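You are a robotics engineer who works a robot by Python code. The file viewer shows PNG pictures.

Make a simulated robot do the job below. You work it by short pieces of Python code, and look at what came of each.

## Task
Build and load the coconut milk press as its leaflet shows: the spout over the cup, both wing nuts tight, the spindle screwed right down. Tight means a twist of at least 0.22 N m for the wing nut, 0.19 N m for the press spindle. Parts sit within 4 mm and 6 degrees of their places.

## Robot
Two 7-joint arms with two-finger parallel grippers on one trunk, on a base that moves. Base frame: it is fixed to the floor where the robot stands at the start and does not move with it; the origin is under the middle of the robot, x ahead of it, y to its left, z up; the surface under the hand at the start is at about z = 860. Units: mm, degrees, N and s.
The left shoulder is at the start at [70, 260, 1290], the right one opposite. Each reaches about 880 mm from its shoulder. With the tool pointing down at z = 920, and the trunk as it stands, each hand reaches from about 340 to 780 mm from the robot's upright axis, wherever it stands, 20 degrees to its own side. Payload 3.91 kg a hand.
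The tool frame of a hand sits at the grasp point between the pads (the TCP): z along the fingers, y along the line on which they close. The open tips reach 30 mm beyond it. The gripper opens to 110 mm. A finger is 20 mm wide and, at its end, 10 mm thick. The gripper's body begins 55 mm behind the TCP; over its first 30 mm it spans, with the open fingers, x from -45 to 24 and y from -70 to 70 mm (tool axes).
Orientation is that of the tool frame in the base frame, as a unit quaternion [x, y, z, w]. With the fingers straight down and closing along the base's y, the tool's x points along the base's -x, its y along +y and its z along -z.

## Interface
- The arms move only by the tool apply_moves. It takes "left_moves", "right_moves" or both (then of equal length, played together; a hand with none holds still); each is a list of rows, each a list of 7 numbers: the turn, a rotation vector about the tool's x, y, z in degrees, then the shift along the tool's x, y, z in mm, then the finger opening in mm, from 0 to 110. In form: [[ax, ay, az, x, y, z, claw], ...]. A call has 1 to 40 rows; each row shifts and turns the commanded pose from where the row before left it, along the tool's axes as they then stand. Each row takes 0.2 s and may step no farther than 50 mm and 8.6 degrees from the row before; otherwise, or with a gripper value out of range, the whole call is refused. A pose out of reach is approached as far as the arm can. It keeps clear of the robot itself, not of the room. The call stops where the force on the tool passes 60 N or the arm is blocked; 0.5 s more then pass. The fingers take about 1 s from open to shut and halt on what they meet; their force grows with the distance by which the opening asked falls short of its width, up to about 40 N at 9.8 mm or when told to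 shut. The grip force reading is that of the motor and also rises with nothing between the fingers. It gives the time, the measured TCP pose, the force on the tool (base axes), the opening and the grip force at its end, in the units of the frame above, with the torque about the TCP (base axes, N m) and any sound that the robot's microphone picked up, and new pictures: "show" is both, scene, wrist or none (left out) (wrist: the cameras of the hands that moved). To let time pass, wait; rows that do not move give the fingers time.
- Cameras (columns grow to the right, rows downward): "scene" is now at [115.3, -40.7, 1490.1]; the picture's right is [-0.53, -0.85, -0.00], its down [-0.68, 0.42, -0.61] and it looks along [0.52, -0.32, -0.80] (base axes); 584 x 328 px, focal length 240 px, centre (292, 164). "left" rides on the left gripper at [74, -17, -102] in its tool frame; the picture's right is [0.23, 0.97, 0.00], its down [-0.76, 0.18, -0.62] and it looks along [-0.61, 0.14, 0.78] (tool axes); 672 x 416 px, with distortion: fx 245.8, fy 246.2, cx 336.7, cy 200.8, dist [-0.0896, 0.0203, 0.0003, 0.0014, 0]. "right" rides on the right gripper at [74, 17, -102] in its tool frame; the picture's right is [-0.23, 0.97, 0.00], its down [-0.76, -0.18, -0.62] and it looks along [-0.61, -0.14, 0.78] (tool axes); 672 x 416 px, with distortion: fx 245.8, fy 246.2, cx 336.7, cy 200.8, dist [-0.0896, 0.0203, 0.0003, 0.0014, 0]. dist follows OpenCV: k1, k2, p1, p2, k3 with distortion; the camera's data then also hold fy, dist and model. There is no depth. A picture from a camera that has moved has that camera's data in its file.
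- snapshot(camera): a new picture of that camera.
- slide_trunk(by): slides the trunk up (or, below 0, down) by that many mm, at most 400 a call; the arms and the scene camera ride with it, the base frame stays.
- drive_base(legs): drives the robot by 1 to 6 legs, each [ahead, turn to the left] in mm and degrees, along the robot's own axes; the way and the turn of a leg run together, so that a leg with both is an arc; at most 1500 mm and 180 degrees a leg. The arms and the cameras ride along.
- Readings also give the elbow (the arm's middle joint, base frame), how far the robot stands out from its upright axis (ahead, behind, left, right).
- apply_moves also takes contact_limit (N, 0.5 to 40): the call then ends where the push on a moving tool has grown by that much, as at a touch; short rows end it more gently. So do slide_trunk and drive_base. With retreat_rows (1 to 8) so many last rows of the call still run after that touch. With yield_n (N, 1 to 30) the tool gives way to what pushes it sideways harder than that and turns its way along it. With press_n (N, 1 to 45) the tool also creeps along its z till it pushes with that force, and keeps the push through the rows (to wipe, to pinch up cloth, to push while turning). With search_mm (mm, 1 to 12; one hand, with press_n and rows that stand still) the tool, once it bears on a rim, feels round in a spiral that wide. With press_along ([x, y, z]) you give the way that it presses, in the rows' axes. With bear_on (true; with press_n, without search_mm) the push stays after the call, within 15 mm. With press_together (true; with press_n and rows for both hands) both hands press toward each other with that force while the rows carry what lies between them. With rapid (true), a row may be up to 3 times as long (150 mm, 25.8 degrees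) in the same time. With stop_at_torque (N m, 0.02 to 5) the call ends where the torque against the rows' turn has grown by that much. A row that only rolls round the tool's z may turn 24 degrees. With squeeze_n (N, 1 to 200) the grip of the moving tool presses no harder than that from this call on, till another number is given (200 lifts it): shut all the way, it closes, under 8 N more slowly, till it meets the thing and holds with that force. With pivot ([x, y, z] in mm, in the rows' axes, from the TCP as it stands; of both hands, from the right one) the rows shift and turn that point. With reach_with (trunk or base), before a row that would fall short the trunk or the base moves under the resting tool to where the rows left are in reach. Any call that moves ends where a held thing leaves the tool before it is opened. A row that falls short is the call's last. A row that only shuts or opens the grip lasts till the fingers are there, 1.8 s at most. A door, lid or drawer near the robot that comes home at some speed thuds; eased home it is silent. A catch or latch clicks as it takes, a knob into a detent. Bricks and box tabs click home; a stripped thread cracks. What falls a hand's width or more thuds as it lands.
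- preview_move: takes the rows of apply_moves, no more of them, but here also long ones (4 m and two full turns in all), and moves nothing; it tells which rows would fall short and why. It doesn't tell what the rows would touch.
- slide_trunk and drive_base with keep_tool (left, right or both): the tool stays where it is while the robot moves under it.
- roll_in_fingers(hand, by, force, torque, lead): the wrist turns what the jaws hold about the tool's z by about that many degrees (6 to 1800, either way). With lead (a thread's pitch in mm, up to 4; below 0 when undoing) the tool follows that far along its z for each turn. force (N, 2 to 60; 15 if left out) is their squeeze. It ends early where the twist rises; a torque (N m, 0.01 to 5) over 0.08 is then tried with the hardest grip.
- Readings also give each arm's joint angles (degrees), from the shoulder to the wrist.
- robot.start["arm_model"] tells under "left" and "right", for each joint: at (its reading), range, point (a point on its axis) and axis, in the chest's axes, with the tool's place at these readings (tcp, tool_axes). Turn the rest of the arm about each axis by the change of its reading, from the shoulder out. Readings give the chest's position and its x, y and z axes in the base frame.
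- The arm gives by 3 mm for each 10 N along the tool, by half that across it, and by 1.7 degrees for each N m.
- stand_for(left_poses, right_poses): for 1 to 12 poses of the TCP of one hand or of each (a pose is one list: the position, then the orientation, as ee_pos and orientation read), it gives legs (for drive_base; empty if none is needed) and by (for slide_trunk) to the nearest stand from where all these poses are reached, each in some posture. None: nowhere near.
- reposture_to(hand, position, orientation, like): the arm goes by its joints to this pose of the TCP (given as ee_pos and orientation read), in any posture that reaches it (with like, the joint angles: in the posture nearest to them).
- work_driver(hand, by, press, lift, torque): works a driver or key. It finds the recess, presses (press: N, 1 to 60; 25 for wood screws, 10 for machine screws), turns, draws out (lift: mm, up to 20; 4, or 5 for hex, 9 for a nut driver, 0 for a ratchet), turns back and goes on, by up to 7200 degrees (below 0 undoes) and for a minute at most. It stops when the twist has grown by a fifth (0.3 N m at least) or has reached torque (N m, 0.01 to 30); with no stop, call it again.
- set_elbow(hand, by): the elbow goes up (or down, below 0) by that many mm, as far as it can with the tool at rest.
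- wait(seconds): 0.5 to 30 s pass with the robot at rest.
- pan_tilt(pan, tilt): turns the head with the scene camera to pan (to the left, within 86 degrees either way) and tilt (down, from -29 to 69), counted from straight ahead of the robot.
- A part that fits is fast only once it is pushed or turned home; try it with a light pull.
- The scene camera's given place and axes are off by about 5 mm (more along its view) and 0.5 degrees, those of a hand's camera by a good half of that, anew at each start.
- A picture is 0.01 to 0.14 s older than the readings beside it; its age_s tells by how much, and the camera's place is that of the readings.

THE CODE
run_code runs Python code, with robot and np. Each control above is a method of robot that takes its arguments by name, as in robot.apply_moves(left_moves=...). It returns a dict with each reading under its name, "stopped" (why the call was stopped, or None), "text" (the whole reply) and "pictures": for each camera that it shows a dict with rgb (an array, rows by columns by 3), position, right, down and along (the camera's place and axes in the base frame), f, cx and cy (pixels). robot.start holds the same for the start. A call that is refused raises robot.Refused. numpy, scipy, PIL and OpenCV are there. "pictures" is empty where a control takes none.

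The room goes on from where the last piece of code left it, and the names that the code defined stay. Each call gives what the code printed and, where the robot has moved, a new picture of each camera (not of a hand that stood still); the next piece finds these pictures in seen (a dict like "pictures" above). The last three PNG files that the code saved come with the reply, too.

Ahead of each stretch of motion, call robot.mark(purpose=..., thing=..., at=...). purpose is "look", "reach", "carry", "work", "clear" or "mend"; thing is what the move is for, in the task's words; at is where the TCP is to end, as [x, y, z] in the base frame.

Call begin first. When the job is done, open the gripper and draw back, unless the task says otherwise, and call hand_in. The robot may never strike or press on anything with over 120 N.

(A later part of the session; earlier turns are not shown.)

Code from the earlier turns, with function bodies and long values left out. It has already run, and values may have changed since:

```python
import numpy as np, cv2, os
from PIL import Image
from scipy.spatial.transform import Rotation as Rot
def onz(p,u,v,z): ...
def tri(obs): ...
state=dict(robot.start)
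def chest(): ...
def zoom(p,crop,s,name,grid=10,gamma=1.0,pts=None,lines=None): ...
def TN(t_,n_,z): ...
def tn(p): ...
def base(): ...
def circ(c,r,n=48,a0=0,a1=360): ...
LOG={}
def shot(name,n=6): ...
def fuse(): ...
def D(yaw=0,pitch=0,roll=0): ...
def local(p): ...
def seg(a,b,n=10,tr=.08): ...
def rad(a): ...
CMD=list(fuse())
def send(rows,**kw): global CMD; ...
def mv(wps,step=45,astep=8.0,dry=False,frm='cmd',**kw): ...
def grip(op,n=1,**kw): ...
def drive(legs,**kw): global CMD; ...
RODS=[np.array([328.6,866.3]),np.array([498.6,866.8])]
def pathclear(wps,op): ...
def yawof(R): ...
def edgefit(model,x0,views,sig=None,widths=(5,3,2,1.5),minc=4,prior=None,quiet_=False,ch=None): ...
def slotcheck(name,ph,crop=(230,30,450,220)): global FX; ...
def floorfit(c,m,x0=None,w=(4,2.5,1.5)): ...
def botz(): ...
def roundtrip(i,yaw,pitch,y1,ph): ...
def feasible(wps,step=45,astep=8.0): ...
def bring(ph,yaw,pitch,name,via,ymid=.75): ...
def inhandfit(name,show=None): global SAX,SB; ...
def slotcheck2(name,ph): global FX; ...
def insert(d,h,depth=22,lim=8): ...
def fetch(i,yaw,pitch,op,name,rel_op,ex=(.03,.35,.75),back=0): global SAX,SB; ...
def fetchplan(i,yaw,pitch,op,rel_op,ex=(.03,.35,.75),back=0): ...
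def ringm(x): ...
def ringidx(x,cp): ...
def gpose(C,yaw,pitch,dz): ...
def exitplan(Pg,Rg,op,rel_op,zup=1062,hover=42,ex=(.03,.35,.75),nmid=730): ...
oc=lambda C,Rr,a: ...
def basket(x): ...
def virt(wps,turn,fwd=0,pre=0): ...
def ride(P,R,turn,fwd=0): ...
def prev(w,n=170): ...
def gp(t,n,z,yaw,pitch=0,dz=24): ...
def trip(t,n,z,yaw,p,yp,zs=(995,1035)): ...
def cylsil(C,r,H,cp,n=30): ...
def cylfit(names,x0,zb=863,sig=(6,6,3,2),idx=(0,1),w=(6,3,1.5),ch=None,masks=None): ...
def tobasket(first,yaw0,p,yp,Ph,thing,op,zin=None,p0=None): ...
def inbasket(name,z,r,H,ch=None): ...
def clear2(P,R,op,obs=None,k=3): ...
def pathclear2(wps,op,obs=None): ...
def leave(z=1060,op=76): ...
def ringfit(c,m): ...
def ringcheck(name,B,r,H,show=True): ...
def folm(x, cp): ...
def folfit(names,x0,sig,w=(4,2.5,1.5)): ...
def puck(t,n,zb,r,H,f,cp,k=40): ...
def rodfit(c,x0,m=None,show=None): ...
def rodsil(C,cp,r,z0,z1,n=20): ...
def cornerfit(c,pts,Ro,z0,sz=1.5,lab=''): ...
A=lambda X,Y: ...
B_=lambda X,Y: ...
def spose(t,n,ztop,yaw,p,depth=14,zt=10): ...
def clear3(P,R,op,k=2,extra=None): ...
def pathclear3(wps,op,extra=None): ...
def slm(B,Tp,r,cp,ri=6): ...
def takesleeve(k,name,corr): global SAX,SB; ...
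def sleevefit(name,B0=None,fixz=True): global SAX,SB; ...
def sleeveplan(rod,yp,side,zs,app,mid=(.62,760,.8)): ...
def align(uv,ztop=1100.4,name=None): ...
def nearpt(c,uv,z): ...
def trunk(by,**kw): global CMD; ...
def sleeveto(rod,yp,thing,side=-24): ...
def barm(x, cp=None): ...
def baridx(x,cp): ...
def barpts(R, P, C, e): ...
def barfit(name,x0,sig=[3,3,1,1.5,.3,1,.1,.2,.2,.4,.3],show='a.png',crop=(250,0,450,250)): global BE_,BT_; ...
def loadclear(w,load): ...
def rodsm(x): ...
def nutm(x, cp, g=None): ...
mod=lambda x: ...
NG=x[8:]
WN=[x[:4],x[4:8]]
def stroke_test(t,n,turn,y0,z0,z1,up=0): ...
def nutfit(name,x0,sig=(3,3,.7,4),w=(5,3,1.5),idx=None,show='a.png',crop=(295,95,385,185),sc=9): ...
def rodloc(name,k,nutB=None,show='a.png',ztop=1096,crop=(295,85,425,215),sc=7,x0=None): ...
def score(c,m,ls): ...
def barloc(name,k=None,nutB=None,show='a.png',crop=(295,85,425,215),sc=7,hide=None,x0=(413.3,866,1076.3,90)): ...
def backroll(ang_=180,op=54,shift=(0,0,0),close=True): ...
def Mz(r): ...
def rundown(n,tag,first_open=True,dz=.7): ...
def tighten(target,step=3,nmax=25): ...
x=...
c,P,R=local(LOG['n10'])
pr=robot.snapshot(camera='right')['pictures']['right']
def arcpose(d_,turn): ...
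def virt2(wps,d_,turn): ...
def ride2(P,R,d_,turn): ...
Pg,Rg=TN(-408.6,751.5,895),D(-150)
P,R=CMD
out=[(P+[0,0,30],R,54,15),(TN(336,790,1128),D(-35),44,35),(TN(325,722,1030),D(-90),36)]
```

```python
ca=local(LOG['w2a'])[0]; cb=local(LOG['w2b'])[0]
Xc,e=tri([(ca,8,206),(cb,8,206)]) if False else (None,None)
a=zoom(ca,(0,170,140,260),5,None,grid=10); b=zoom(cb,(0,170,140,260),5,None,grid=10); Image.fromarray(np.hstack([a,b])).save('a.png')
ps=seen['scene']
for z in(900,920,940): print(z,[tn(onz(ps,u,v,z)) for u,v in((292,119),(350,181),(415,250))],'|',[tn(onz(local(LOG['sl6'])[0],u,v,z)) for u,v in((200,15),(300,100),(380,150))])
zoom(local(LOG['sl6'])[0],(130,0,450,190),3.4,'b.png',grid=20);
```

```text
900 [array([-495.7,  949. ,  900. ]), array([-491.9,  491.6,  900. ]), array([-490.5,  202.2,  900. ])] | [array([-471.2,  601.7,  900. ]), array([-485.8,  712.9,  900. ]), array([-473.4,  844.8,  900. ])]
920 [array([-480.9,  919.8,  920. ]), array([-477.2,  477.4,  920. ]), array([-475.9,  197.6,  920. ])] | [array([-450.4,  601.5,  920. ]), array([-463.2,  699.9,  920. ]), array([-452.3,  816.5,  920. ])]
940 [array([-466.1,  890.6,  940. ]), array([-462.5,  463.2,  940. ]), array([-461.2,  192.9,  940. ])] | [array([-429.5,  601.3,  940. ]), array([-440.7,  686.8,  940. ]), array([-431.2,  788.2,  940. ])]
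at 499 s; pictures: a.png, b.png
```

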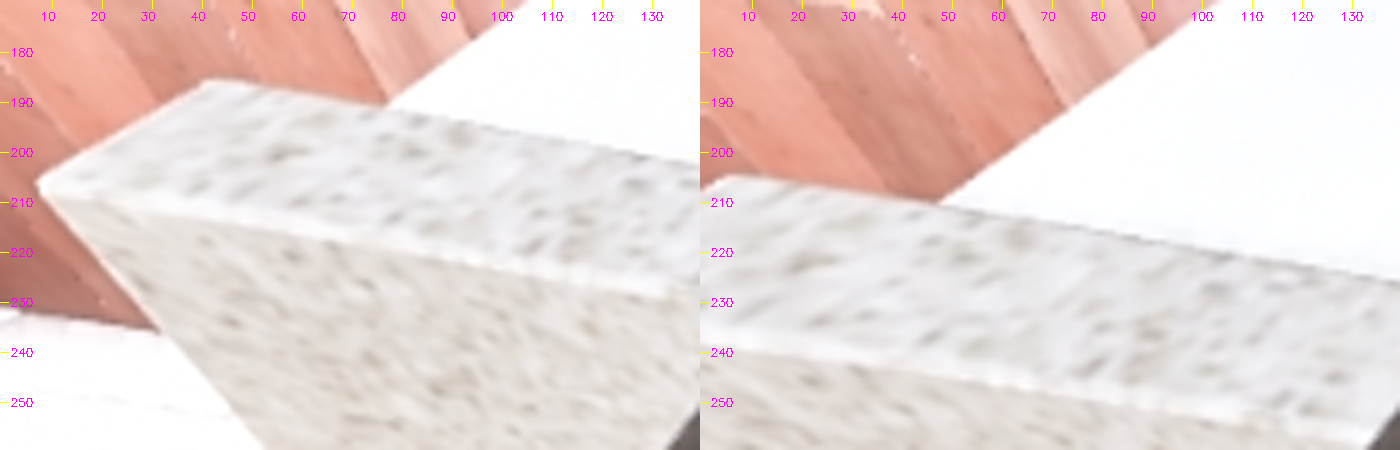

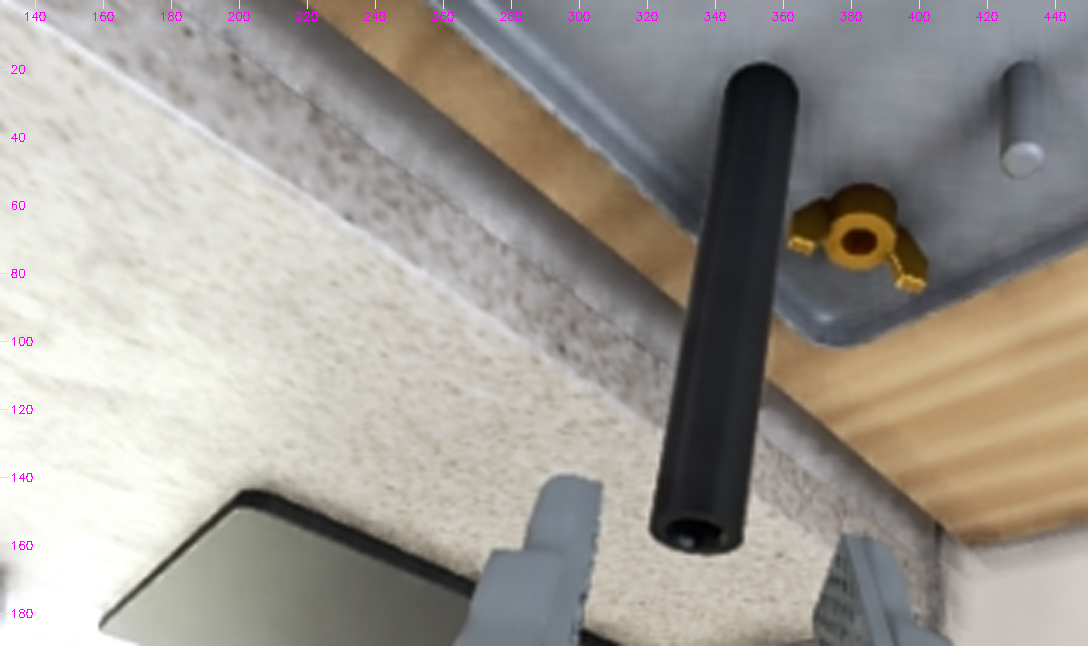

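```python
OBS=dict(peg1=(-409,705.7,6,892),peg2=(-354,741.5,6,892),spin=(-387.1,599.2,35,934))
Pg,Rg=TN(WN[1][0],WN[1][1],895),D(-180+WN[1][3])
w=[(TN(-120,700,1000),D(-110),36),(Pg+TN(70,-12,60),D(-142),36),(Pg+[0,0,33],Rg,34,25)]
print(feasible(w),prev(w+[(Pg,Rg,30)])); assert pathclear2(w+[(Pg,Rg,30)],34)>8 and pathclear3(w,36)>15
r=mv(w); shot('m0'); x=nutfit('m0',WN[1]); c,P,R=local(LOG['m0']); o=R.inv().apply(TN(*x[:3])-P)
```

```text
(True, 'every row is in reach') ok
tray clearance (13, 'fing/peg2', [-391.0, 749.0, 935.0])
room clearance (60, 'body/leaf', [70.0, 692.0, 1028.0])
t 503.2 tcp [-408.   748.2  929.1] yawN -150.25 ztn [-0.0032, -0.0006, -1.0] F [-1.   0.3 -0.3] M [-0.01, 0.0, -0.01] open 33.6 grip 0.0 J [76, 65, -111, 20, -71, 29, -2] elbow [-274.  550. 1237.] STOP:  []
   meas-cmd [ 0.6 -3.3  1.1] [0.04, -0.19, -0.41]
edgefit [-408.64, 750.23, 862.78, 27.88] sd [0.23, 0.23, 0.58, 0.64] n 78 med 0.23 in 0.96
nut bottom in tool [ 1.6  1.4 66.4] wing heading - yaw -1.9
at 503 s; pictures: scene, left, a.png
```

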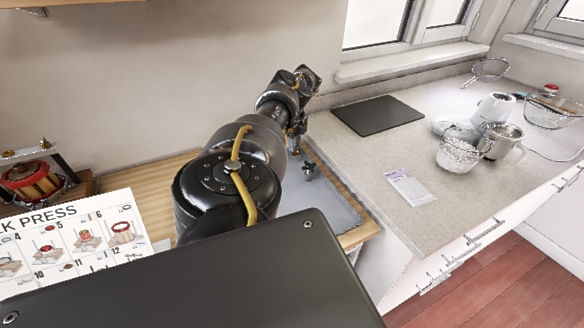

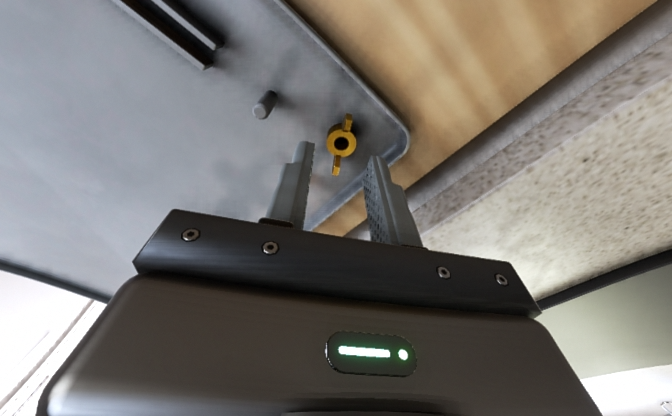

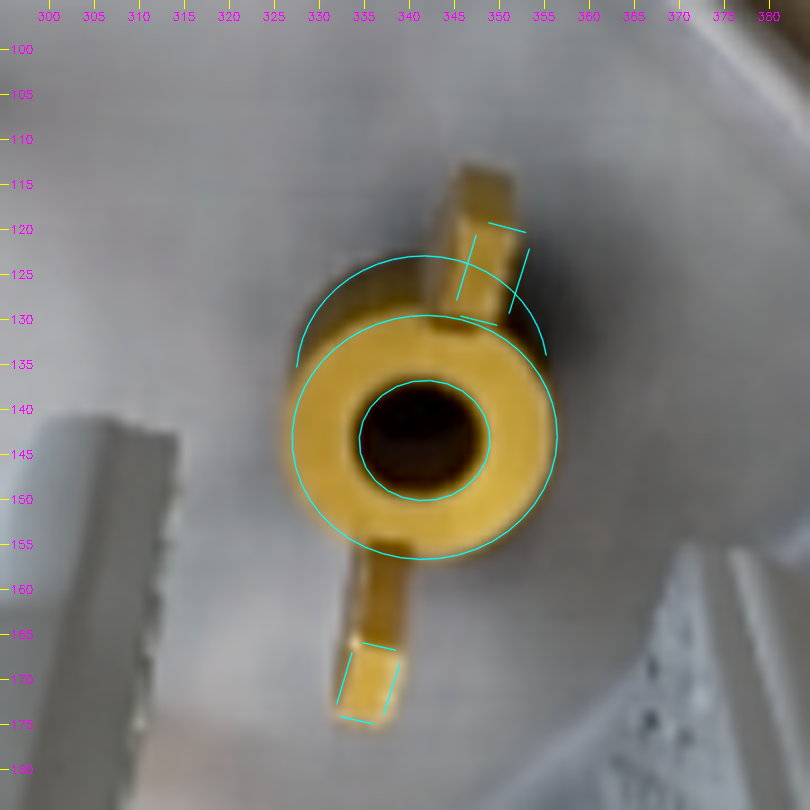

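```python
P1=CMD[0]+CMD[1].apply([1.6,1.0,33]); r=mv([(P1,CMD[1],30,12)],contact_limit=5); shot('m1'); x=nutfit('m1',x,crop=(295,120,385,215))
```

```text
t 505.0 tcp [-407.7  748.9  893.8] yawN -150.26 ztn [-0.0031, -0.0004, -1.0] F [-0.8  0.5 -0.1] M [0.01, -0.03, -0.03] open 29.5 grip 0.0 J [70, 62, -117, 18, -62, 38, 5] elbow [-279.  536. 1211.] STOP:  []
   meas-cmd [ 0.9 -4.5 -1.2] [0.02, -0.18, -0.42]
edgefit [-407.43, 750.94, 863.0, 28.33] sd [0.25, 0.26, 0.51, 0.4] n 67 med 0.24 in 0.93
nut bottom in tool [ 1.9  0.6 30.8] wing heading - yaw -1.4
at 505 s; pictures: scene, left, a.png
```

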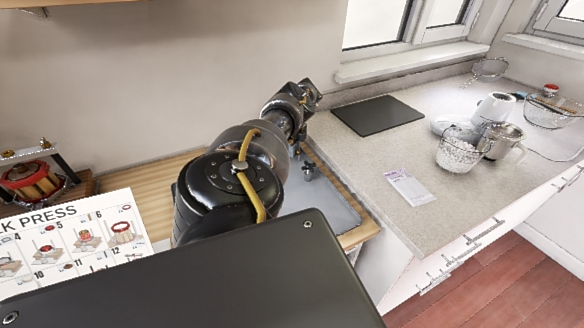

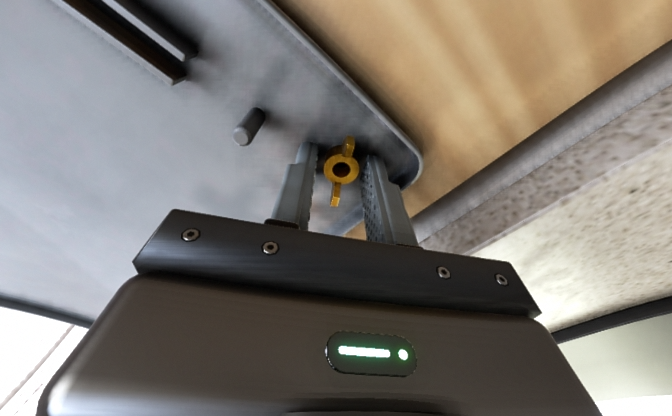

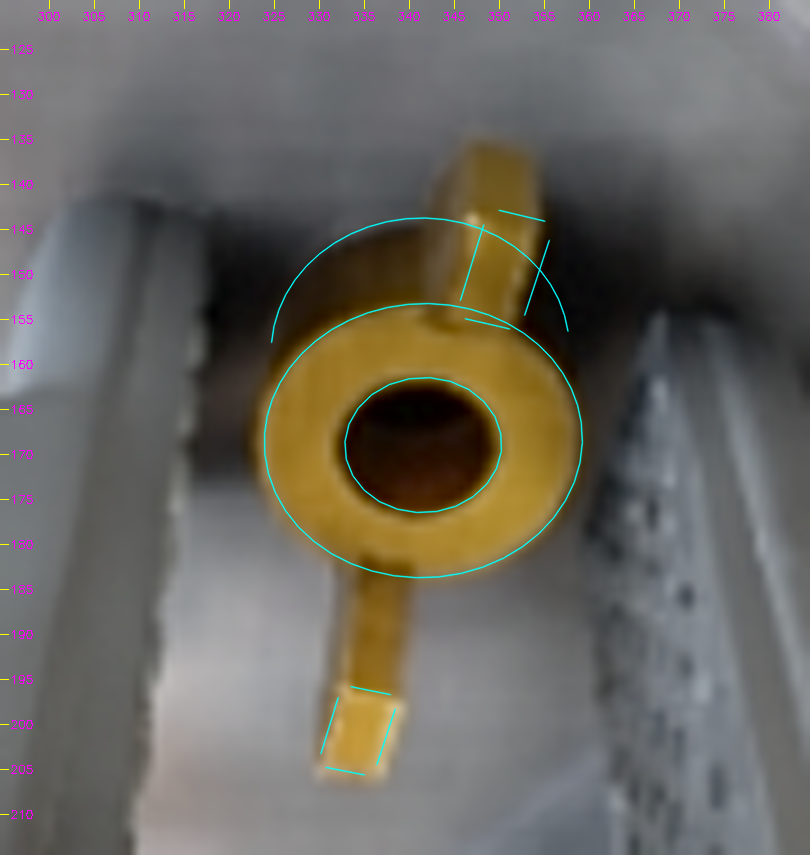

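```python
r=send([[0,0,0,2.2,0,-.5,30],[0,0,0,0,0,0,30],[0,0,0,0,0,0,0]],squeeze_n=30); shot('m2'); x=nutfit('m2',x,show=None); c,P,R=local(LOG['m2']); NB=R.inv().apply(TN(*x[:3])-P); NB[1]=.2
assert 17<LOG['m2']['open']<22
P,R=CMD; Y0=33; Rq=D(Y0); Ph=TN(*RODS[1],1100.4+8)-Rq.apply(NB)
robot.mark(purpose='carry',thing='second wing nut',at=(Ph-[0,0,26]).tolist())
for hand,legs in((TN(-60,700,1010),[(-240,10)]),(TN(-20,700,1020),[(-240,10)]),(TN(-20,700,1020),[(-240,16)])):
    w=[(P+[0,0,40],R,0,17),(TN(-300,735,975),D(-135),0),(hand,D(-80),0)]; d_,turn=legs[0]
    Pr,Rr=ride2(hand,D(-80),d_,turn); print(tn(arcpose(d_,turn)[1]),tn(Pr))
    w2=[(TN(440,770,1120),D(-10),0),(Ph+TN(-5,-40,4),D(22),0),(Ph,Rq,0),(Ph-[0,0,27],Rq,0),(Ph-[0,0,28],D(Y0-90),0),(Ph-[0,0,32],D(Y0-180),0),(Ph-[0,0,32],D(Y0-90),0),(Ph-[0,0,32],D(Y0),0)]
    print(feasible(w),prev(w+virt2(w2,d_,turn)))
```

```text
t 506.4 tcp [-408.3  750.9  894.5] yawN -150.21 ztn [-0.0032, -0.0002, -1.0] F [-0.2 -0.5  0.2] M [-0.03, 0.0, -0.01] open 18.5 grip 27.0 J [71, 62, -120, 18, -61, 40, 6] elbow [-279.  537. 1213.] STOP:  []
   meas-cmd [-0.7 -4.4 -1. ] [0.01, -0.18, -0.37]
edgefit [-408.96, 750.73, 862.3, 27.98] sd [0.27, 0.27, 0.56, 0.53] n 47 med 0.29 in 0.87
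nut bottom in tool [-0.4  0.4 32.2] wing heading - yaw -1.8
[281.1  -3.5   0. ] [ 304.6  714.1 1010. ]
(True, 'every row is in reach') ok
[281.1  -3.5   0. ] [ 343.9  707.1 1020. ]
(True, 'every row is in reach') ok
[280.7 -16.1   0. ] [ 417.5  684.1 1020. ]
(True, 'every row is in reach') ok
at 506 s; pictures: scene, left
```

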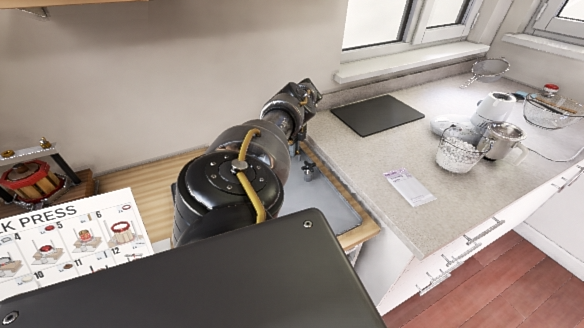

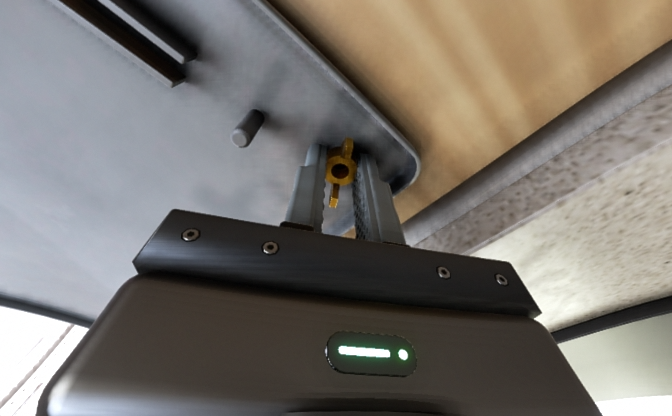

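```python
hand=TN(-40,705,1020); w=[(P+[0,0,40],R,0,17),(TN(-300,735,975),D(-135),0),(hand,D(-80),0)]
assert pathclear2(w,22)>5 and pathclear3(w,22)>15
r=mv(w); r=drive([[-238,14]]); assert not r['stopped']
w2=[(TN(450,765,1115),D(-15),0),(Ph+TN(-5,-40,6),D(22),0,35),(Ph,Rq,0,18)]
t_=prev(w2+[(Ph-[0,0,27],Rq,0),(Ph-[0,0,28],D(Y0-90),0),(Ph-[0,0,32],D(Y0-180),0),(Ph-[0,0,32],D(Y0-90),0),(Ph-[0,0,32],D(Y0),0)]); print(feasible(w2),t_)
assert t_=='ok' and pathclear(w2,22)>6 and pathclear3(w2,22)>15
r=mv(w2); shot('m3'); c,P,R=local(LOG['m3']); xb,H=barloc('m3',1,NB,crop=(240,70,420,230),sc=5.5); print('hole-nut',tn(H-P-R.apply(NB)))
```

```text
tray clearance (21, 'fing/peg2', [-397.0, 753.0, 939.0])
room clearance (69, 'w2/shelf', [-40.0, 705.0, 1020.0])
t 509.7 tcp [ -38.7  705.8 1018.4] yawN -80.71 ztn [-0.0016, -0.0046, -1.0] F [ 0.4 -0.7  0. ] M [0.02, -0.03, -0.03] open 18.5 grip 26.2 J [70, 133, -96, 100, -67, 10, 74] elbow [ 130.  560. 1369.] STOP:  []
   meas-cmd [ 1.3  0.8 -1.6] [0.26, -0.09, -0.71]
t 512.1 tcp [ 374.2  702.5 1018. ] yawN -66.19 ztn [-0.0034, 0.0021, -1.0] F [-0.3 -0.5  0. ] M [0.02, -0.01, -0.04] open 18.5 grip 26.3 J [70, 133, -96, 100, -67, 10, 74] elbow [ 504.  521. 1370.] STOP:  []
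   base (array([ 278.2,  -11.9, 1290.4]), np.float64(-82.5697481440708))
(True, 'every row is in reach') ok
clearance (12, 'fing/rodL', [498.0, 867.0, 1141.0])
room clearance (25, 'w2/wall', [498.0, 867.0, 1141.0])
t 515.6 tcp [ 497.3  869.3 1137.7] yawN 32.37 ztn [-0.004, -0.0056, -1.0] F [-0.8  0.  -1. ] M [-0.01, 0.0, 0.01] open 18.5 grip 26.8 J [41, 108, -124, 22, -46, 79, 150] elbow [ 362.  613. 1344.] STOP:  []
   meas-cmd [-0.9  2.7 -2.8] [0.32, -0.23, -0.63]
bar [ 412.8  866.3 1076.2   89.8] hole in tool [ 1.6  1.9 61.5]
hole-nut [  0.2  -2.7 -29.3]
at 516 s; pictures: scene, right, left, a.png
```

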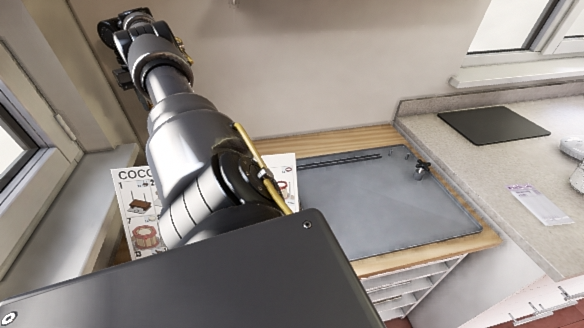

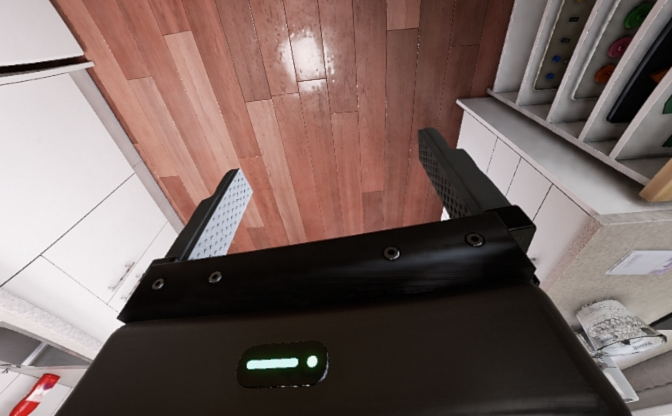

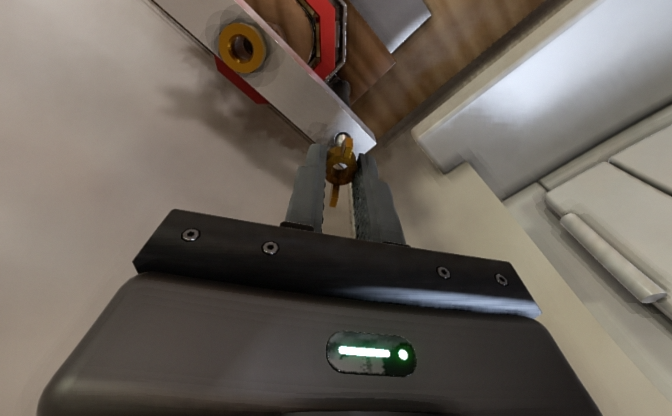

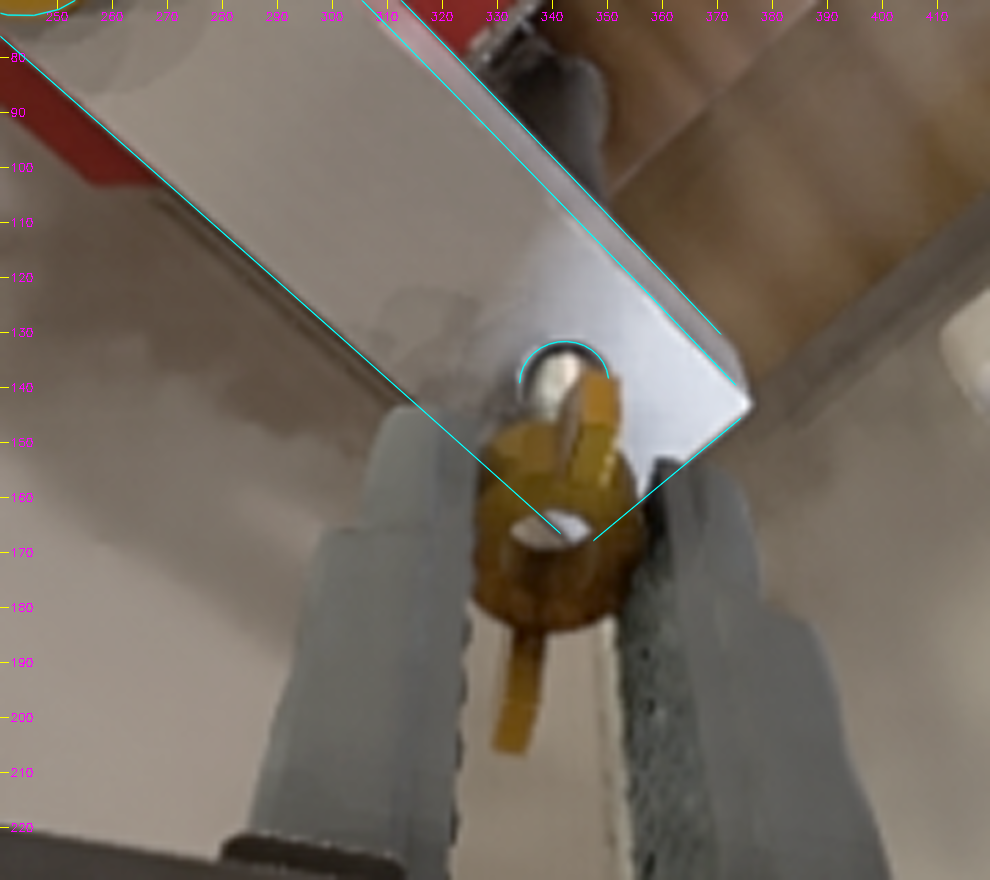

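```python
P1=CMD[0]+TN(.3,-2.5,0); R1=Rot.from_rotvec(np.cross(R.apply([0,0,-1]),[0,0,1.]))*CMD[1]
r=mv([(P1-[0,0,1],R1,0,1.5),(P1-[0,0,12],R1,0,2),(P1-[0,0,28],R1,0,2)],contact_limit=4); shot('m4'); xb,H=barloc('m4',1,NB,crop=(240,70,420,230),sc=5.5); c,P,R=local(LOG['m4']); print('hole-nut',tn(H-P-R.apply(NB)),'nut bottom',tn(P+R.apply(NB)))
```

```text
t 519.1 tcp [ 498.   867.4 1114.8] yawN 32.49 ztn [0.0026, 0.0055, -1.0] F [ 3.1  0.7 -1.4] M [0.0, 0.05, 0.03] open 18.5 grip 26.4 J [44, 108, -122, 24, -51, 72, 146] elbow [ 365.  612. 1341.] STOP: stopped in row 15 (left hand): the force on the tool changed by as much as was asked; the commanded pose now l []
   meas-cmd [-0.5  3.4 -0. ] [0.0, -0.08, -0.52]
bar [ 412.7  867.5 1075.8   89.9] hole in tool [ 0.3 -0.3 39. ]
hole-nut [-0.7 -0.3 -6.8] nut bottom [ 498.5  867.9 1082.6]
at 519 s; pictures: scene, left, a.png
```

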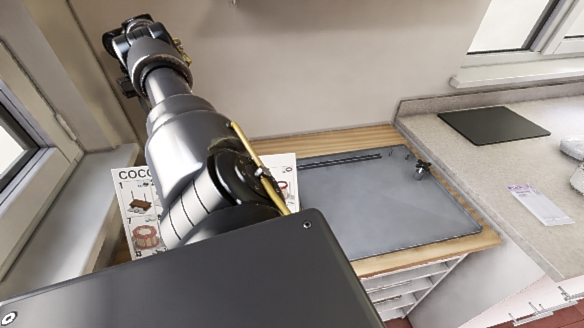

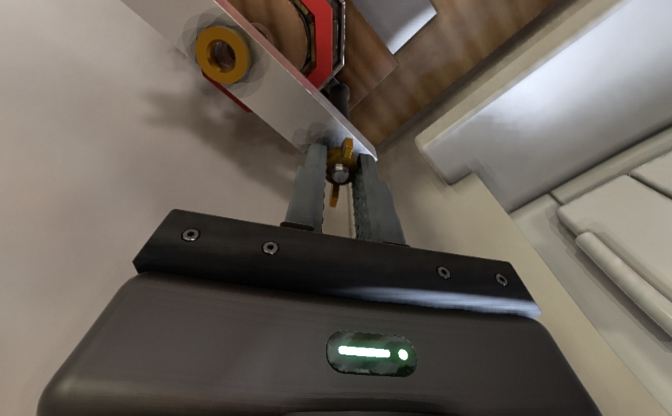

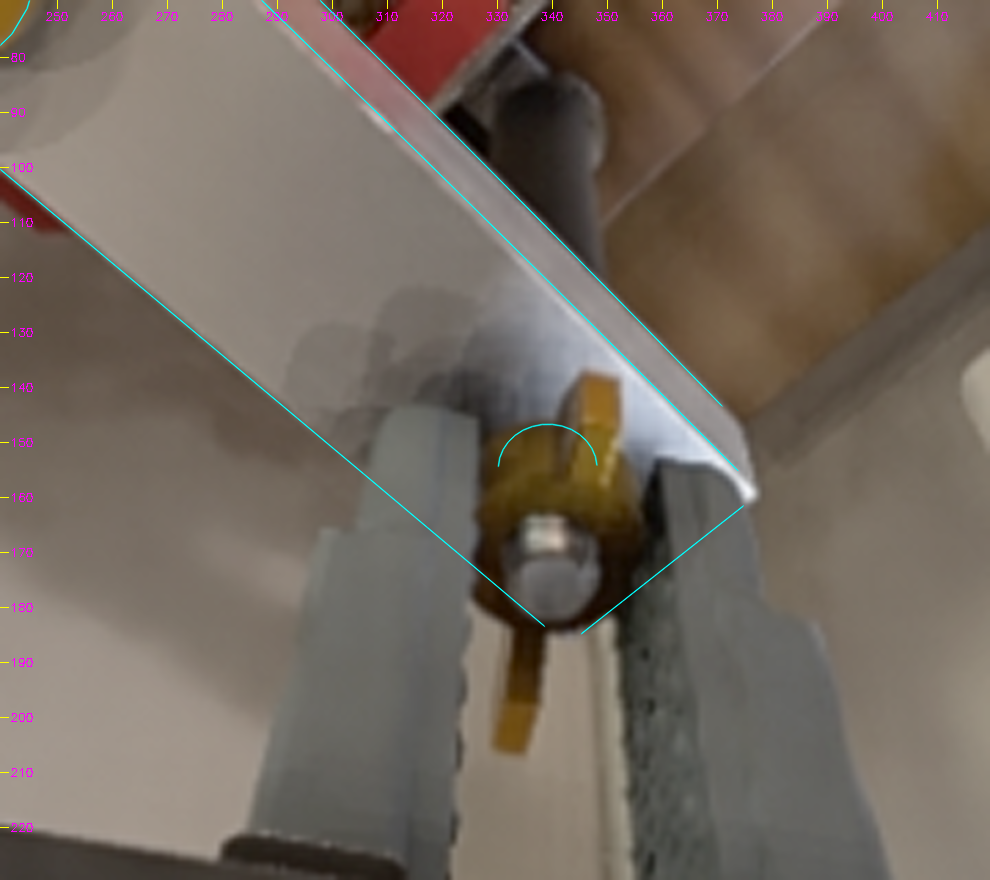

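```python
robot.mark(purpose='work',thing='second wing nut',at=(CMD[0]-[0,0,6]).tolist())
P,R=fuse(); print([clear3(P,D(y),22,k=2) for y in(-90,-105,-147)])
rows=[[0,0,22.5,0,0,0,0]]*8; assert 'every row' in robot.preview_move(left_moves=rows)['text']
r=send(rows,press_n=4,stop_at_torque=.12); shot('m5'); assert not r['stopped']
r=backroll(shift=(0,0,-.8),close=False); shot('m6'); c,P,R=local(LOG['m6'])
x=nutfit('m6',[498.3,867.3,1081,yawof(R)],sig=(2,2,1,8),idx=[0,1,2,4,5,6,8,9,10,11],crop=(295,120,385,215))
```

```text
[[(31, 'cam/lwall'), (36, 'wrist/wall')], [(31, 'cam/lwall'), (33, 'w2/wall')], [(23, 'cam/wall'), (24, 'w2/wall')]]
t 521.2 tcp [ 498.7  866.2 1112.9] yawN -147.63 ztn [-0.0032, 0.0007, -1.0] F [ 1.6 -2.6  2.5] M [-0.02, 0.02, 0.03] open 18.5 grip 26.2 J [35, 115, -134, 42, 16, 68, 23] elbow [ 386.  591. 1388.] STOP:  []
   meas-cmd [0. 0. 0.] [0.0, 0.0, 0.0]
t 524.1 tcp [ 499.3  867.7 1112.8] yawN 32.43 ztn [0.0017, -0.0003, -1.0] F [0.  0.8 0.7] M [0.04, -0.04, 0.0] open 53.5 grip 0.1 J [46, 106, -126, 21, -50, 75, 146] elbow [ 364.  611. 1330.] STOP:  []
   meas-cmd [ 0.6  1.5 -0.9] [0.06, 0.28, 0.06]
edgefit [500.2, 867.4, 1080.2, 32.64] sd [0.27, 0.26, 0.6, 0.42] n 72 med 0.27 in 0.97
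nut bottom in tool [-0.2  0.8 32.6] wing heading - yaw 0.2
at 524 s; pictures: scene, left, a.png
```

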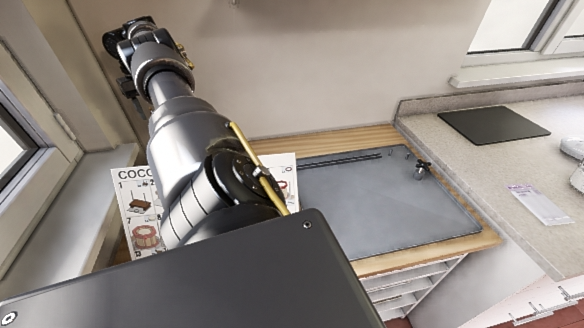

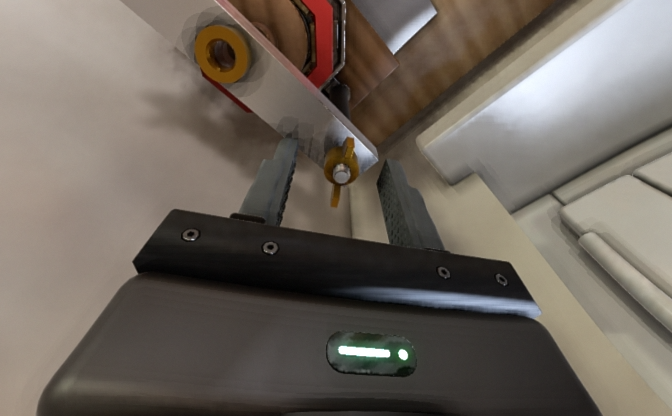

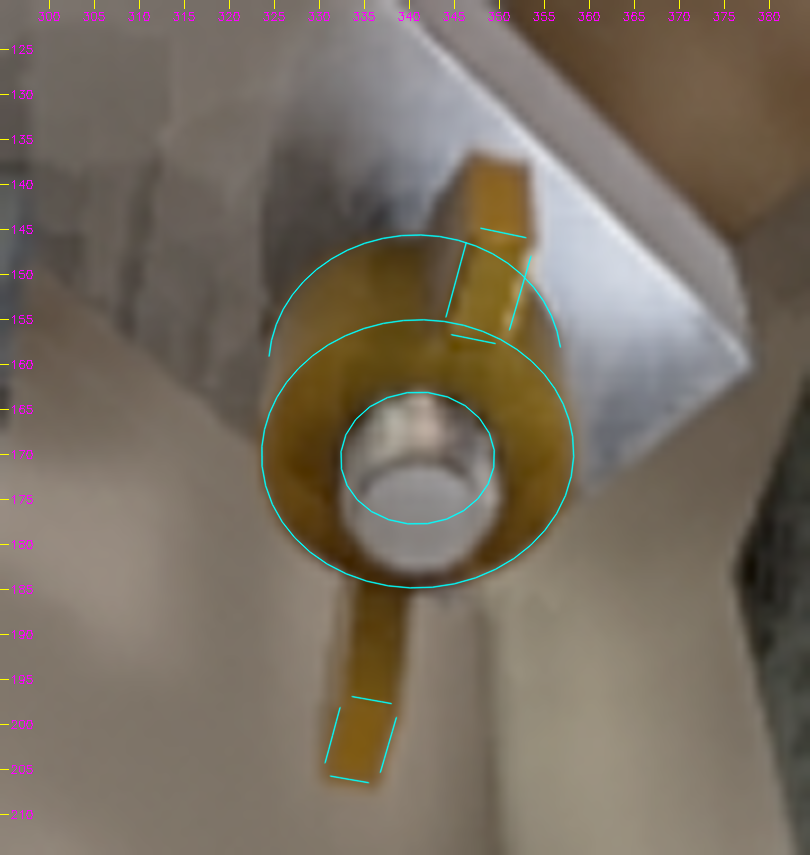

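```python
r,i=rundown(8,'rc',first_open=True,dz=.6)
ims=[zoom(local(LOG[n])[0],(320,130,360,215),4,None,grid=10,gamma=.7) for n in ['m5']+['rc%d'%k for k in range(i+1)]]; Image.fromarray(np.hstack(ims)).save('a.png')
```

```text
t 527.1 tcp [ 499.5  867.8 1112.3] yawN 32.37 ztn [0.0043, 0.0048, -1.0] F [ 1.4  0.  -0.7] M [0.03, 0.07, -0.01] open 19.1 grip 11.1 J [46, 106, -125, 21, -52, 74, 145] elbow [ 362.  615. 1334.] STOP:  []
   meas-cmd [ 0.8  1.6 -1.5] [-0.23, 0.43, 0.0]
t 529.2 tcp [ 498.4  865.1 1111.7] yawN -148.15 ztn [0.0005, -0.0023, -1.0] F [ 0.8 -4.5  0. ] M [0.1, -0.05, 0.04] open 19.1 grip 11.1 J [34, 115, -132, 43, 13, 67, 19] elbow [ 384.  592. 1391.] STOP:  []
   meas-cmd [-0.3 -1.1 -2. ] [0.17, 0.21, -0.52]
stroke 0 stopped: None
t 534.7 tcp [ 498.8  866.5 1111.3] yawN 32.23 ztn [-0.0029, 0.0013, -1.0] F [2.1 1.1 0.2] M [0.0, 0.03, 0.04] open 19.1 grip 11.1 J [47, 106, -125, 21, -52, 74, 145] elbow [ 364.  611. 1334.] STOP:  []
   meas-cmd [ 0.1  0.4 -1.8] [-0.03, 0.01, -0.14]
t 536.9 tcp [ 498.4  866.8 1109.9] yawN -147.82 ztn [-0.001, 0.0033, -1.0] F [-0.7 -1.3 -0.1] M [0.06, -0.03, -0.04] open 19.1 grip 11.9 J [35, 115, -133, 43, 13, 67, 19] elbow [ 386.  591. 1393.] STOP:  []
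   meas-cmd [-0.3  0.6 -3.2] [-0.15, 0.13, -0.19]
stroke 1 stopped: None
t 542.6 tcp [ 498.4  866.3 1111.2] yawN 32.43 ztn [0.0005, -0.0022, -1.0] F [ 0.  -3.5  0.5] M [0.05, 0.06, -0.01] open 19.1 grip 11.1 J [47, 106, -127, 21, -50, 75, 146] elbow [ 360.  614. 1329.] STOP:  []
   meas-cmd [-0.3  0.1 -1.4] [0.17, 0.21, 0.06]
t 544.6 tcp [ 499.6  867.2 1111. ] yawN -147.85 ztn [-0.0042, -0.0018, -1.0] F [ 0.5 -0.8 -0.6] M [0.05, 0.03, 0.0] open 19.1 grip 12.6 J [35, 115, -133, 42, 12, 68, 19] elbow [ 387.  590. 1387.] STOP:  []
   meas-cmd [ 0.9  1.  -1.5] [0.15, -0.06, -0.22]
stroke 2 stopped: None
t 550.4 tcp [ 499.7  867.3 1110.8] yawN 32.30 ztn [0.0004, 0.0017, -1.0] F [1.1 0.5 0. ] M [-0.04, 0.07, 0.02] open 19.1 grip 11.6 J [48, 106, -127, 20, -52, 75, 144] elbow [ 360.  615. 1327.] STOP:  []
   meas-cmd [ 1.1  1.1 -1.1] [-0.05, 0.21, -0.07]
t 552.5 tcp [ 498.8  865.8 1110. ] yawN -148.13 ztn [-0.0026, -0.0035, -1.0] F [-1.2 -1.9  0.7] M [0.02, 0.07, 0.03] open 19.1 grip 11.6 J [35, 115, -132, 43, 10, 67, 17] elbow [ 385.  594. 1388.] STOP:  []
   meas-cmd [ 0.1 -0.3 -2. ] [0.24, 0.03, -0.5]
stroke 3 stopped: None
t 558.3 tcp [ 498.9  866.2 1109.5] yawN 32.44 ztn [0.0018, 0.0016, -1.0] F [ 0.2 -0.8 -1.2] M [0.01, -0.05, -0.02] open 19.1 grip 11.4 J [48, 106, -127, 20, -53, 75, 144] elbow [ 364.  615. 1327.] STOP:  []
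   meas-cmd [ 0.3  0.  -1.8] [-0.05, 0.29, 0.07]
t 560.4 tcp [ 499.6  867.3 1109.4] yawN -148.06 ztn [0.0008, -0.0032, -1.0] F [ 1.5 -0.3 -0.2] M [0.07, 0.03, 0.01] open 19.1 grip 11.9 J [35, 115, -131, 43, 8, 67, 16] elbow [ 386.  592. 1391.] STOP:  []
   meas-cmd [ 0.9  1.2 -1.9] [0.22, 0.23, -0.43]
stroke 4 stopped: None
t 566.4 tcp [ 498.5  866.2 1109.5] yawN 32.11 ztn [-0.0021, 0.0031, -1.0] F [ 1.2 -0.5  0.4] M [0.1, 0.03, 0.01] open 19.1 grip 12.2 J [48, 106, -127, 20, -52, 75, 144] elbow [ 365.  613. 1326.] STOP:  []
   meas-cmd [-0.1  0.  -1.3] [-0.14, 0.06, -0.26]
t 568.3 tcp [ 499.5  866.1 1108.6] yawN -148.05 ztn [-0.0029, -0.0019, -1.0] F [ 1.4 -2.8 -0.7] M [0.12, 0.02, 0.06] open 19.1 grip 12.0 J [35, 115, -131, 43, 7, 67, 15] elbow [ 387.  591. 1391.] STOP:  []
   meas-cmd [ 0.9 -0.  -2.1] [0.15, 0.02, -0.42]
stroke 5 stopped: None
t 573.9 tcp [ 499.1  866.6 1108.6] yawN 32.52 ztn [0.0036, 0.0017, -1.0] F [ 1.7 -0.1 -0.4] M [-0.02, 0.07, 0.0] open 19.1 grip 11.0 J [47, 106, -126, 22, -51, 74, 146] elbow [ 363.  613. 1328.] STOP:  []
   meas-cmd [ 0.4  0.5 -1.6] [-0.05, 0.39, 0.15]
t 576.0 tcp [ 498.7  866.2 1108.3] yawN -147.92 ztn [-0.0044, 0.0005, -1.0] F [ 1.  -2.8 -0.8] M [0.11, 0.03, 0.11] open 19.1 grip 12.3 J [35, 115, -133, 43, 14, 67, 20] elbow [ 386.  594. 1388.] STOP:  []
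   meas-cmd [-0.  -0.  -1.9] [0.01, -0.07, -0.3]
stroke 6 stopped: None
at 576 s; pictures: scene, left, a.png
```

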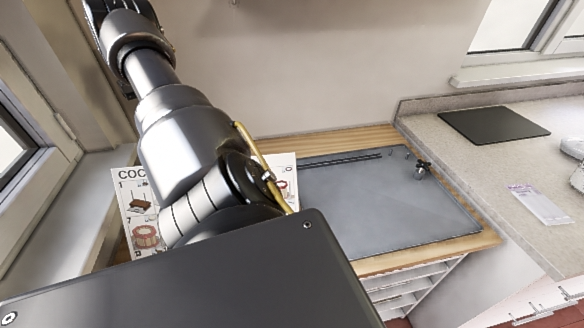

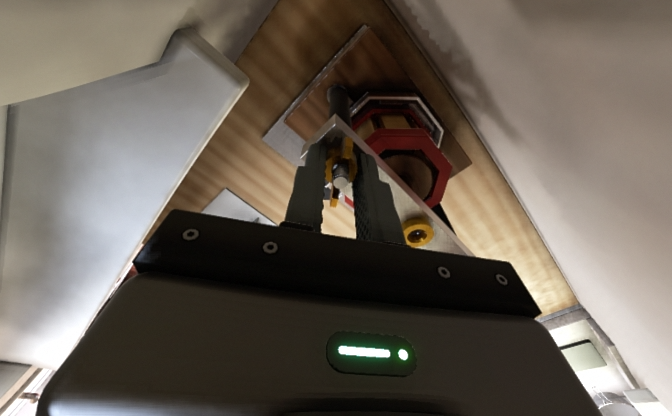

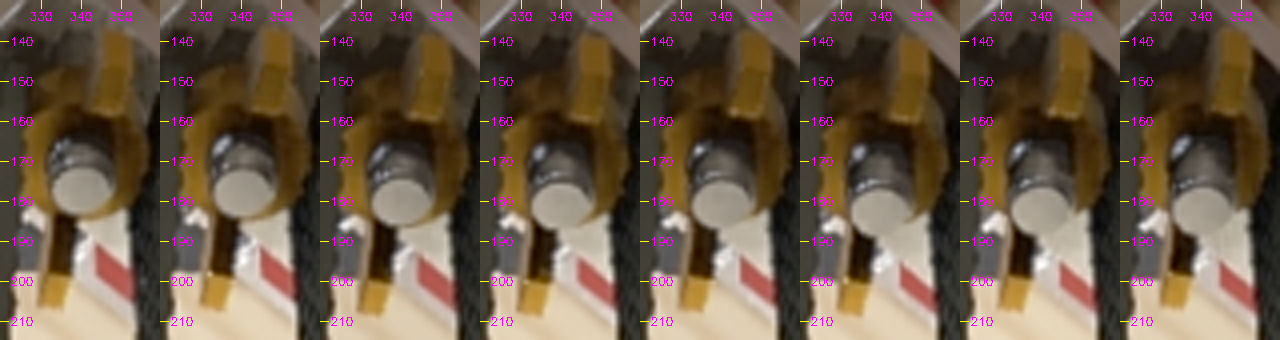

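```python
rows=[[0,0,0,0,0,0,54],[0,0,-8,0,0,0,54]]+[[0,0,-21.5,0,0,0,54]]*8+[[0,0,0,0,0,0,0]]
assert 'every row' in robot.preview_move(left_moves=rows)['text']
r=send(rows,squeeze_n=200); shot('m7')
r=send([[0,0,3,0,0,0,0]]*15,stop_at_torque=.18); shot('m8')
r=tighten(.38,step=1.5,nmax=6); shot('m9')
h0=32
for nm in('m7','m8','m9'):
    c,P,R=local(LOG[nm]); h0=yawof(R)+(0 if nm!='m9' else 6); x=nutfit(nm,[499,867,1075.5,h0],sig=(2,2,1,8),w=(4,2,1.5),idx=[1,4,6,7,8,10,11,5,9],show=None)
ims=[zoom(local(LOG[n])[0],(315,130,365,215),8,None,grid=10,gamma=.7) for n in ['m7','m8','m9']]; Image.fromarray(np.hstack(ims)).save('a.png')
```

```text
t 579.7 tcp [ 498.2  866.2 1108.5] yawN 32.39 ztn [0.0009, 0.0053, -1.0] F [ 0.1 -1.   0. ] M [0.02, 0.0, -0.01] open 18.7 grip 40.3 J [48, 106, -125, 22, -53, 73, 144] elbow [ 364.  613. 1332.] STOP:  []
   meas-cmd [-0.5  0.  -1.6] [-0.26, 0.23, 0.02]
t 581.7 tcp [ 498.5  865.9 1107.7] yawN 21.55 ztn [-0.0009, 0.0005, -1.0] F [ 0.6 -1.9 -0.2] M [-0.01, -0.06, -0.09] open 18.2 grip 39.9 J [46, 107, -124, 24, -50, 72, 136] elbow [ 368.  610. 1336.] STOP: stopped in row 4 (left hand): the torque grew by the amount asked; the commanded pose is now the measured one []
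   meas-cmd [0. 0. 0.] [0.0, 0.0, 0.0]
t 585.0 tcp [ 498.8  865.6 1108.2] yawN 13.53 ztn [0.0018, 0.0015, -1.0] F [ 1.3 -0.9  0.1] M [0.01, -0.09, 0.27] open 18.4 grip 40.5 J [45, 108, -122, 26, -49, 71, 129] elbow [ 368.  613. 1344.] STOP:  []
[(np.float64(21.0), 0.21), (np.float64(19.5), 0.22), (np.float64(18.0), 0.27), (np.float64(16.5), 0.27), (np.float64(15.3), 0.3), (np.float64(13.5), 0.27)]
edgefit [498.99, 867.31, 1075.21, 32.87] sd [0.41, 0.38, 0.83, 0.45] n 27 med 0.22 in 0.96
nut bottom in tool [-1.2  0.1 33.3] wing heading - yaw 0.5
edgefit [499.4, 867.82, 1075.0, 21.86] sd [0.29, 0.38, 0.72, 0.46] n 30 med 0.21 in 1.00
nut bottom in tool [-2.1  0.2 32.7] wing heading - yaw 0.3
edgefit [499.6, 867.73, 1075.11, 14.56] sd [0.27, 0.44, 0.72, 0.52] n 32 med 0.34 in 0.88
nut bottom in tool [-2.2  0.2 33.1] wing heading - yaw 1.0
at 585 s; pictures: scene, left, a.png
```

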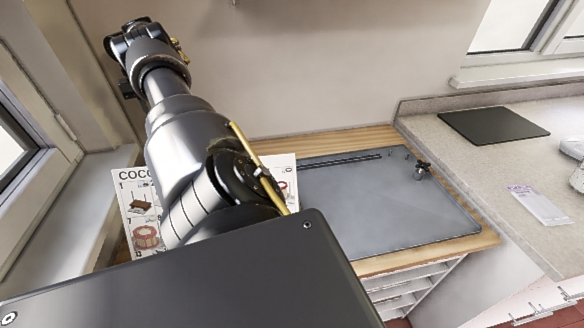

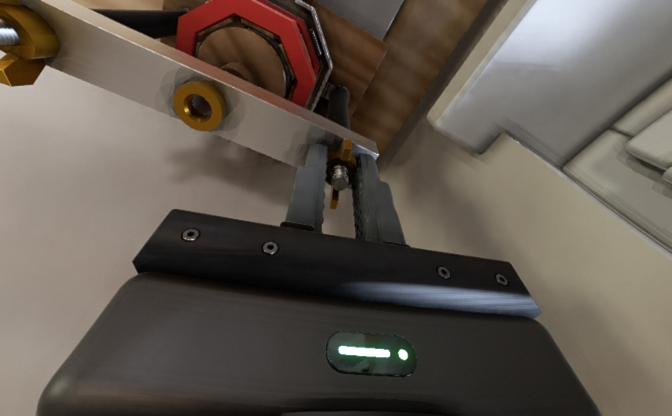

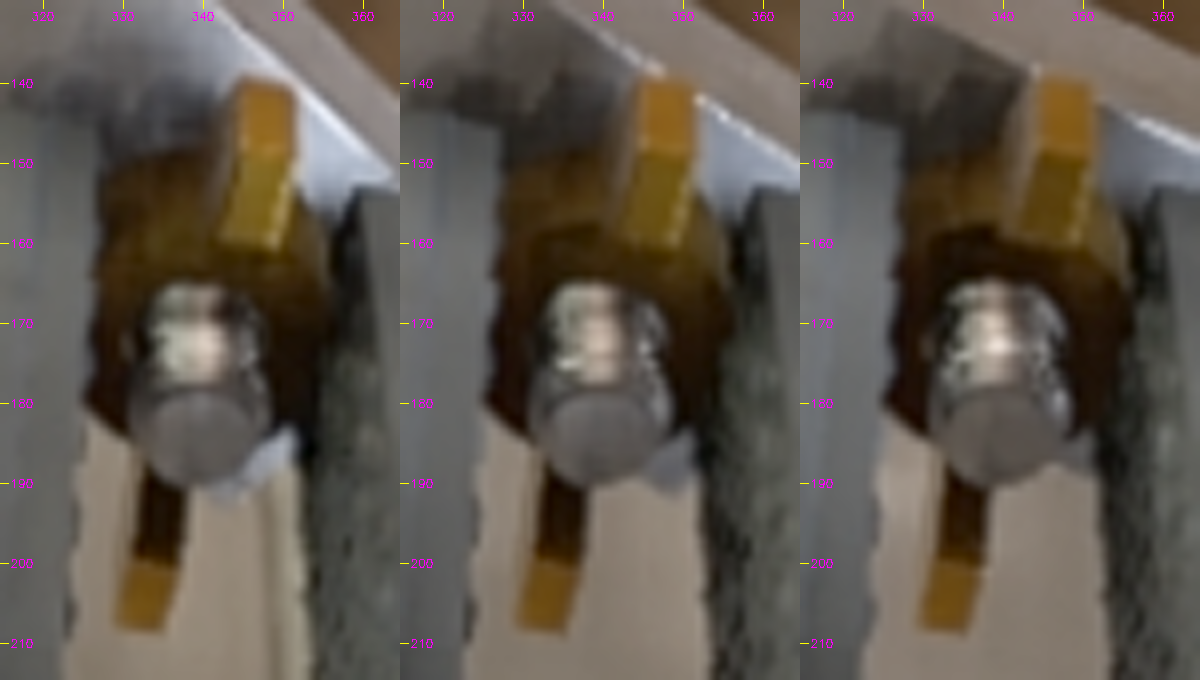

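```python
r=tighten(.37,step=1.5,nmax=4); shot('m10'); c,P,R=local(LOG['m10']); x=nutfit('m10',[499.5,867.5,1075.2,yawof(R)+2],sig=(2,2,1,8),w=(4,2,1.5),idx=[1,4,6,7,8,10,11,5,9],show=None)
xb,H=barloc('m10',1,show=None,hide=[np.vstack([circ(TN(499,867,1076),22),circ(TN(499,867,1101),22)])])
# spindle from stored pictures
def spm(x,cp):  # t,n,ztop,heading | hub r, arm reach, arm half width, arm top below cap, holder top z, holder r
    C=TN(*x[:3]); rh,L_,hw,dz,zh,Rh=x[4:10]; o=[circ(C,rh,36)]
    for k in range(4):
        e,f=rad(x[3]+90*k); o+=[seg(C+e*16+s*f*hw-[0,0,dz],C+e*(L_-4)+s*f*hw-[0,0,dz],6) for s in(-1,1)]
    return o+cylsil(TN(x[0],x[1],zh),Rh,zh-862.5,cp,24)
ca=local(LOG['cup1'])[0]; cb=local(LOG['gr2'])[0]; cc=local(LOG['w2b'])[0]; cd=local(LOG['n1'])[0]
Xc,e=tri([(ca,496,121.5),(cb,127,237),(cc,641,252)]); print(tn(Xc),e)
print([tn(onz(ca,u,v,927)) for u,v in((472,46),(560,78),(422,145),(497,172))])
zoom(cd,(540,255,672,370),7,'a.png',grid=10,gamma=.7);
```

```text
t 587.0 tcp [ 498.8  865.2 1108.2] yawN 7.71 ztn [0.0031, 0.0027, -1.0] F [0.8 0.5 0.1] M [-0.04, -0.01, 0.37] open 18.4 grip 39.9 J [44, 109, -120, 27, -49, 70, 124] elbow [ 364.  610. 1348.] STOP:  []
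[(np.float64(12.0), 0.32), (np.float64(10.6), 0.29), (np.float64(9.1), 0.33), (np.float64(7.7), 0.37)]
edgefit [499.7, 868.19, 1074.6, 9.7] sd [0.22, 0.42, 0.71, 0.46] n 32 med 0.31 in 0.94
nut bottom in tool [-3.   0.4 33.6] wing heading - yaw 2.0
bar [ 413.4  866.7 1074.9   89.9] hole in tool [-1.5 -0.8 33.3]
[-387.4  600.3  933.9] [array([ 3.7, -2.7]), array([-2.6, -0.5]), array([-2.1, -0. ])]
[array([-361.4,  600. ,  927. ]), array([-387.6,  625.8,  927. ]), array([-386.7,  572.6,  927. ]), array([-416.9,  597.5,  927. ])]
at 587 s; pictures: scene, left, a.png
```

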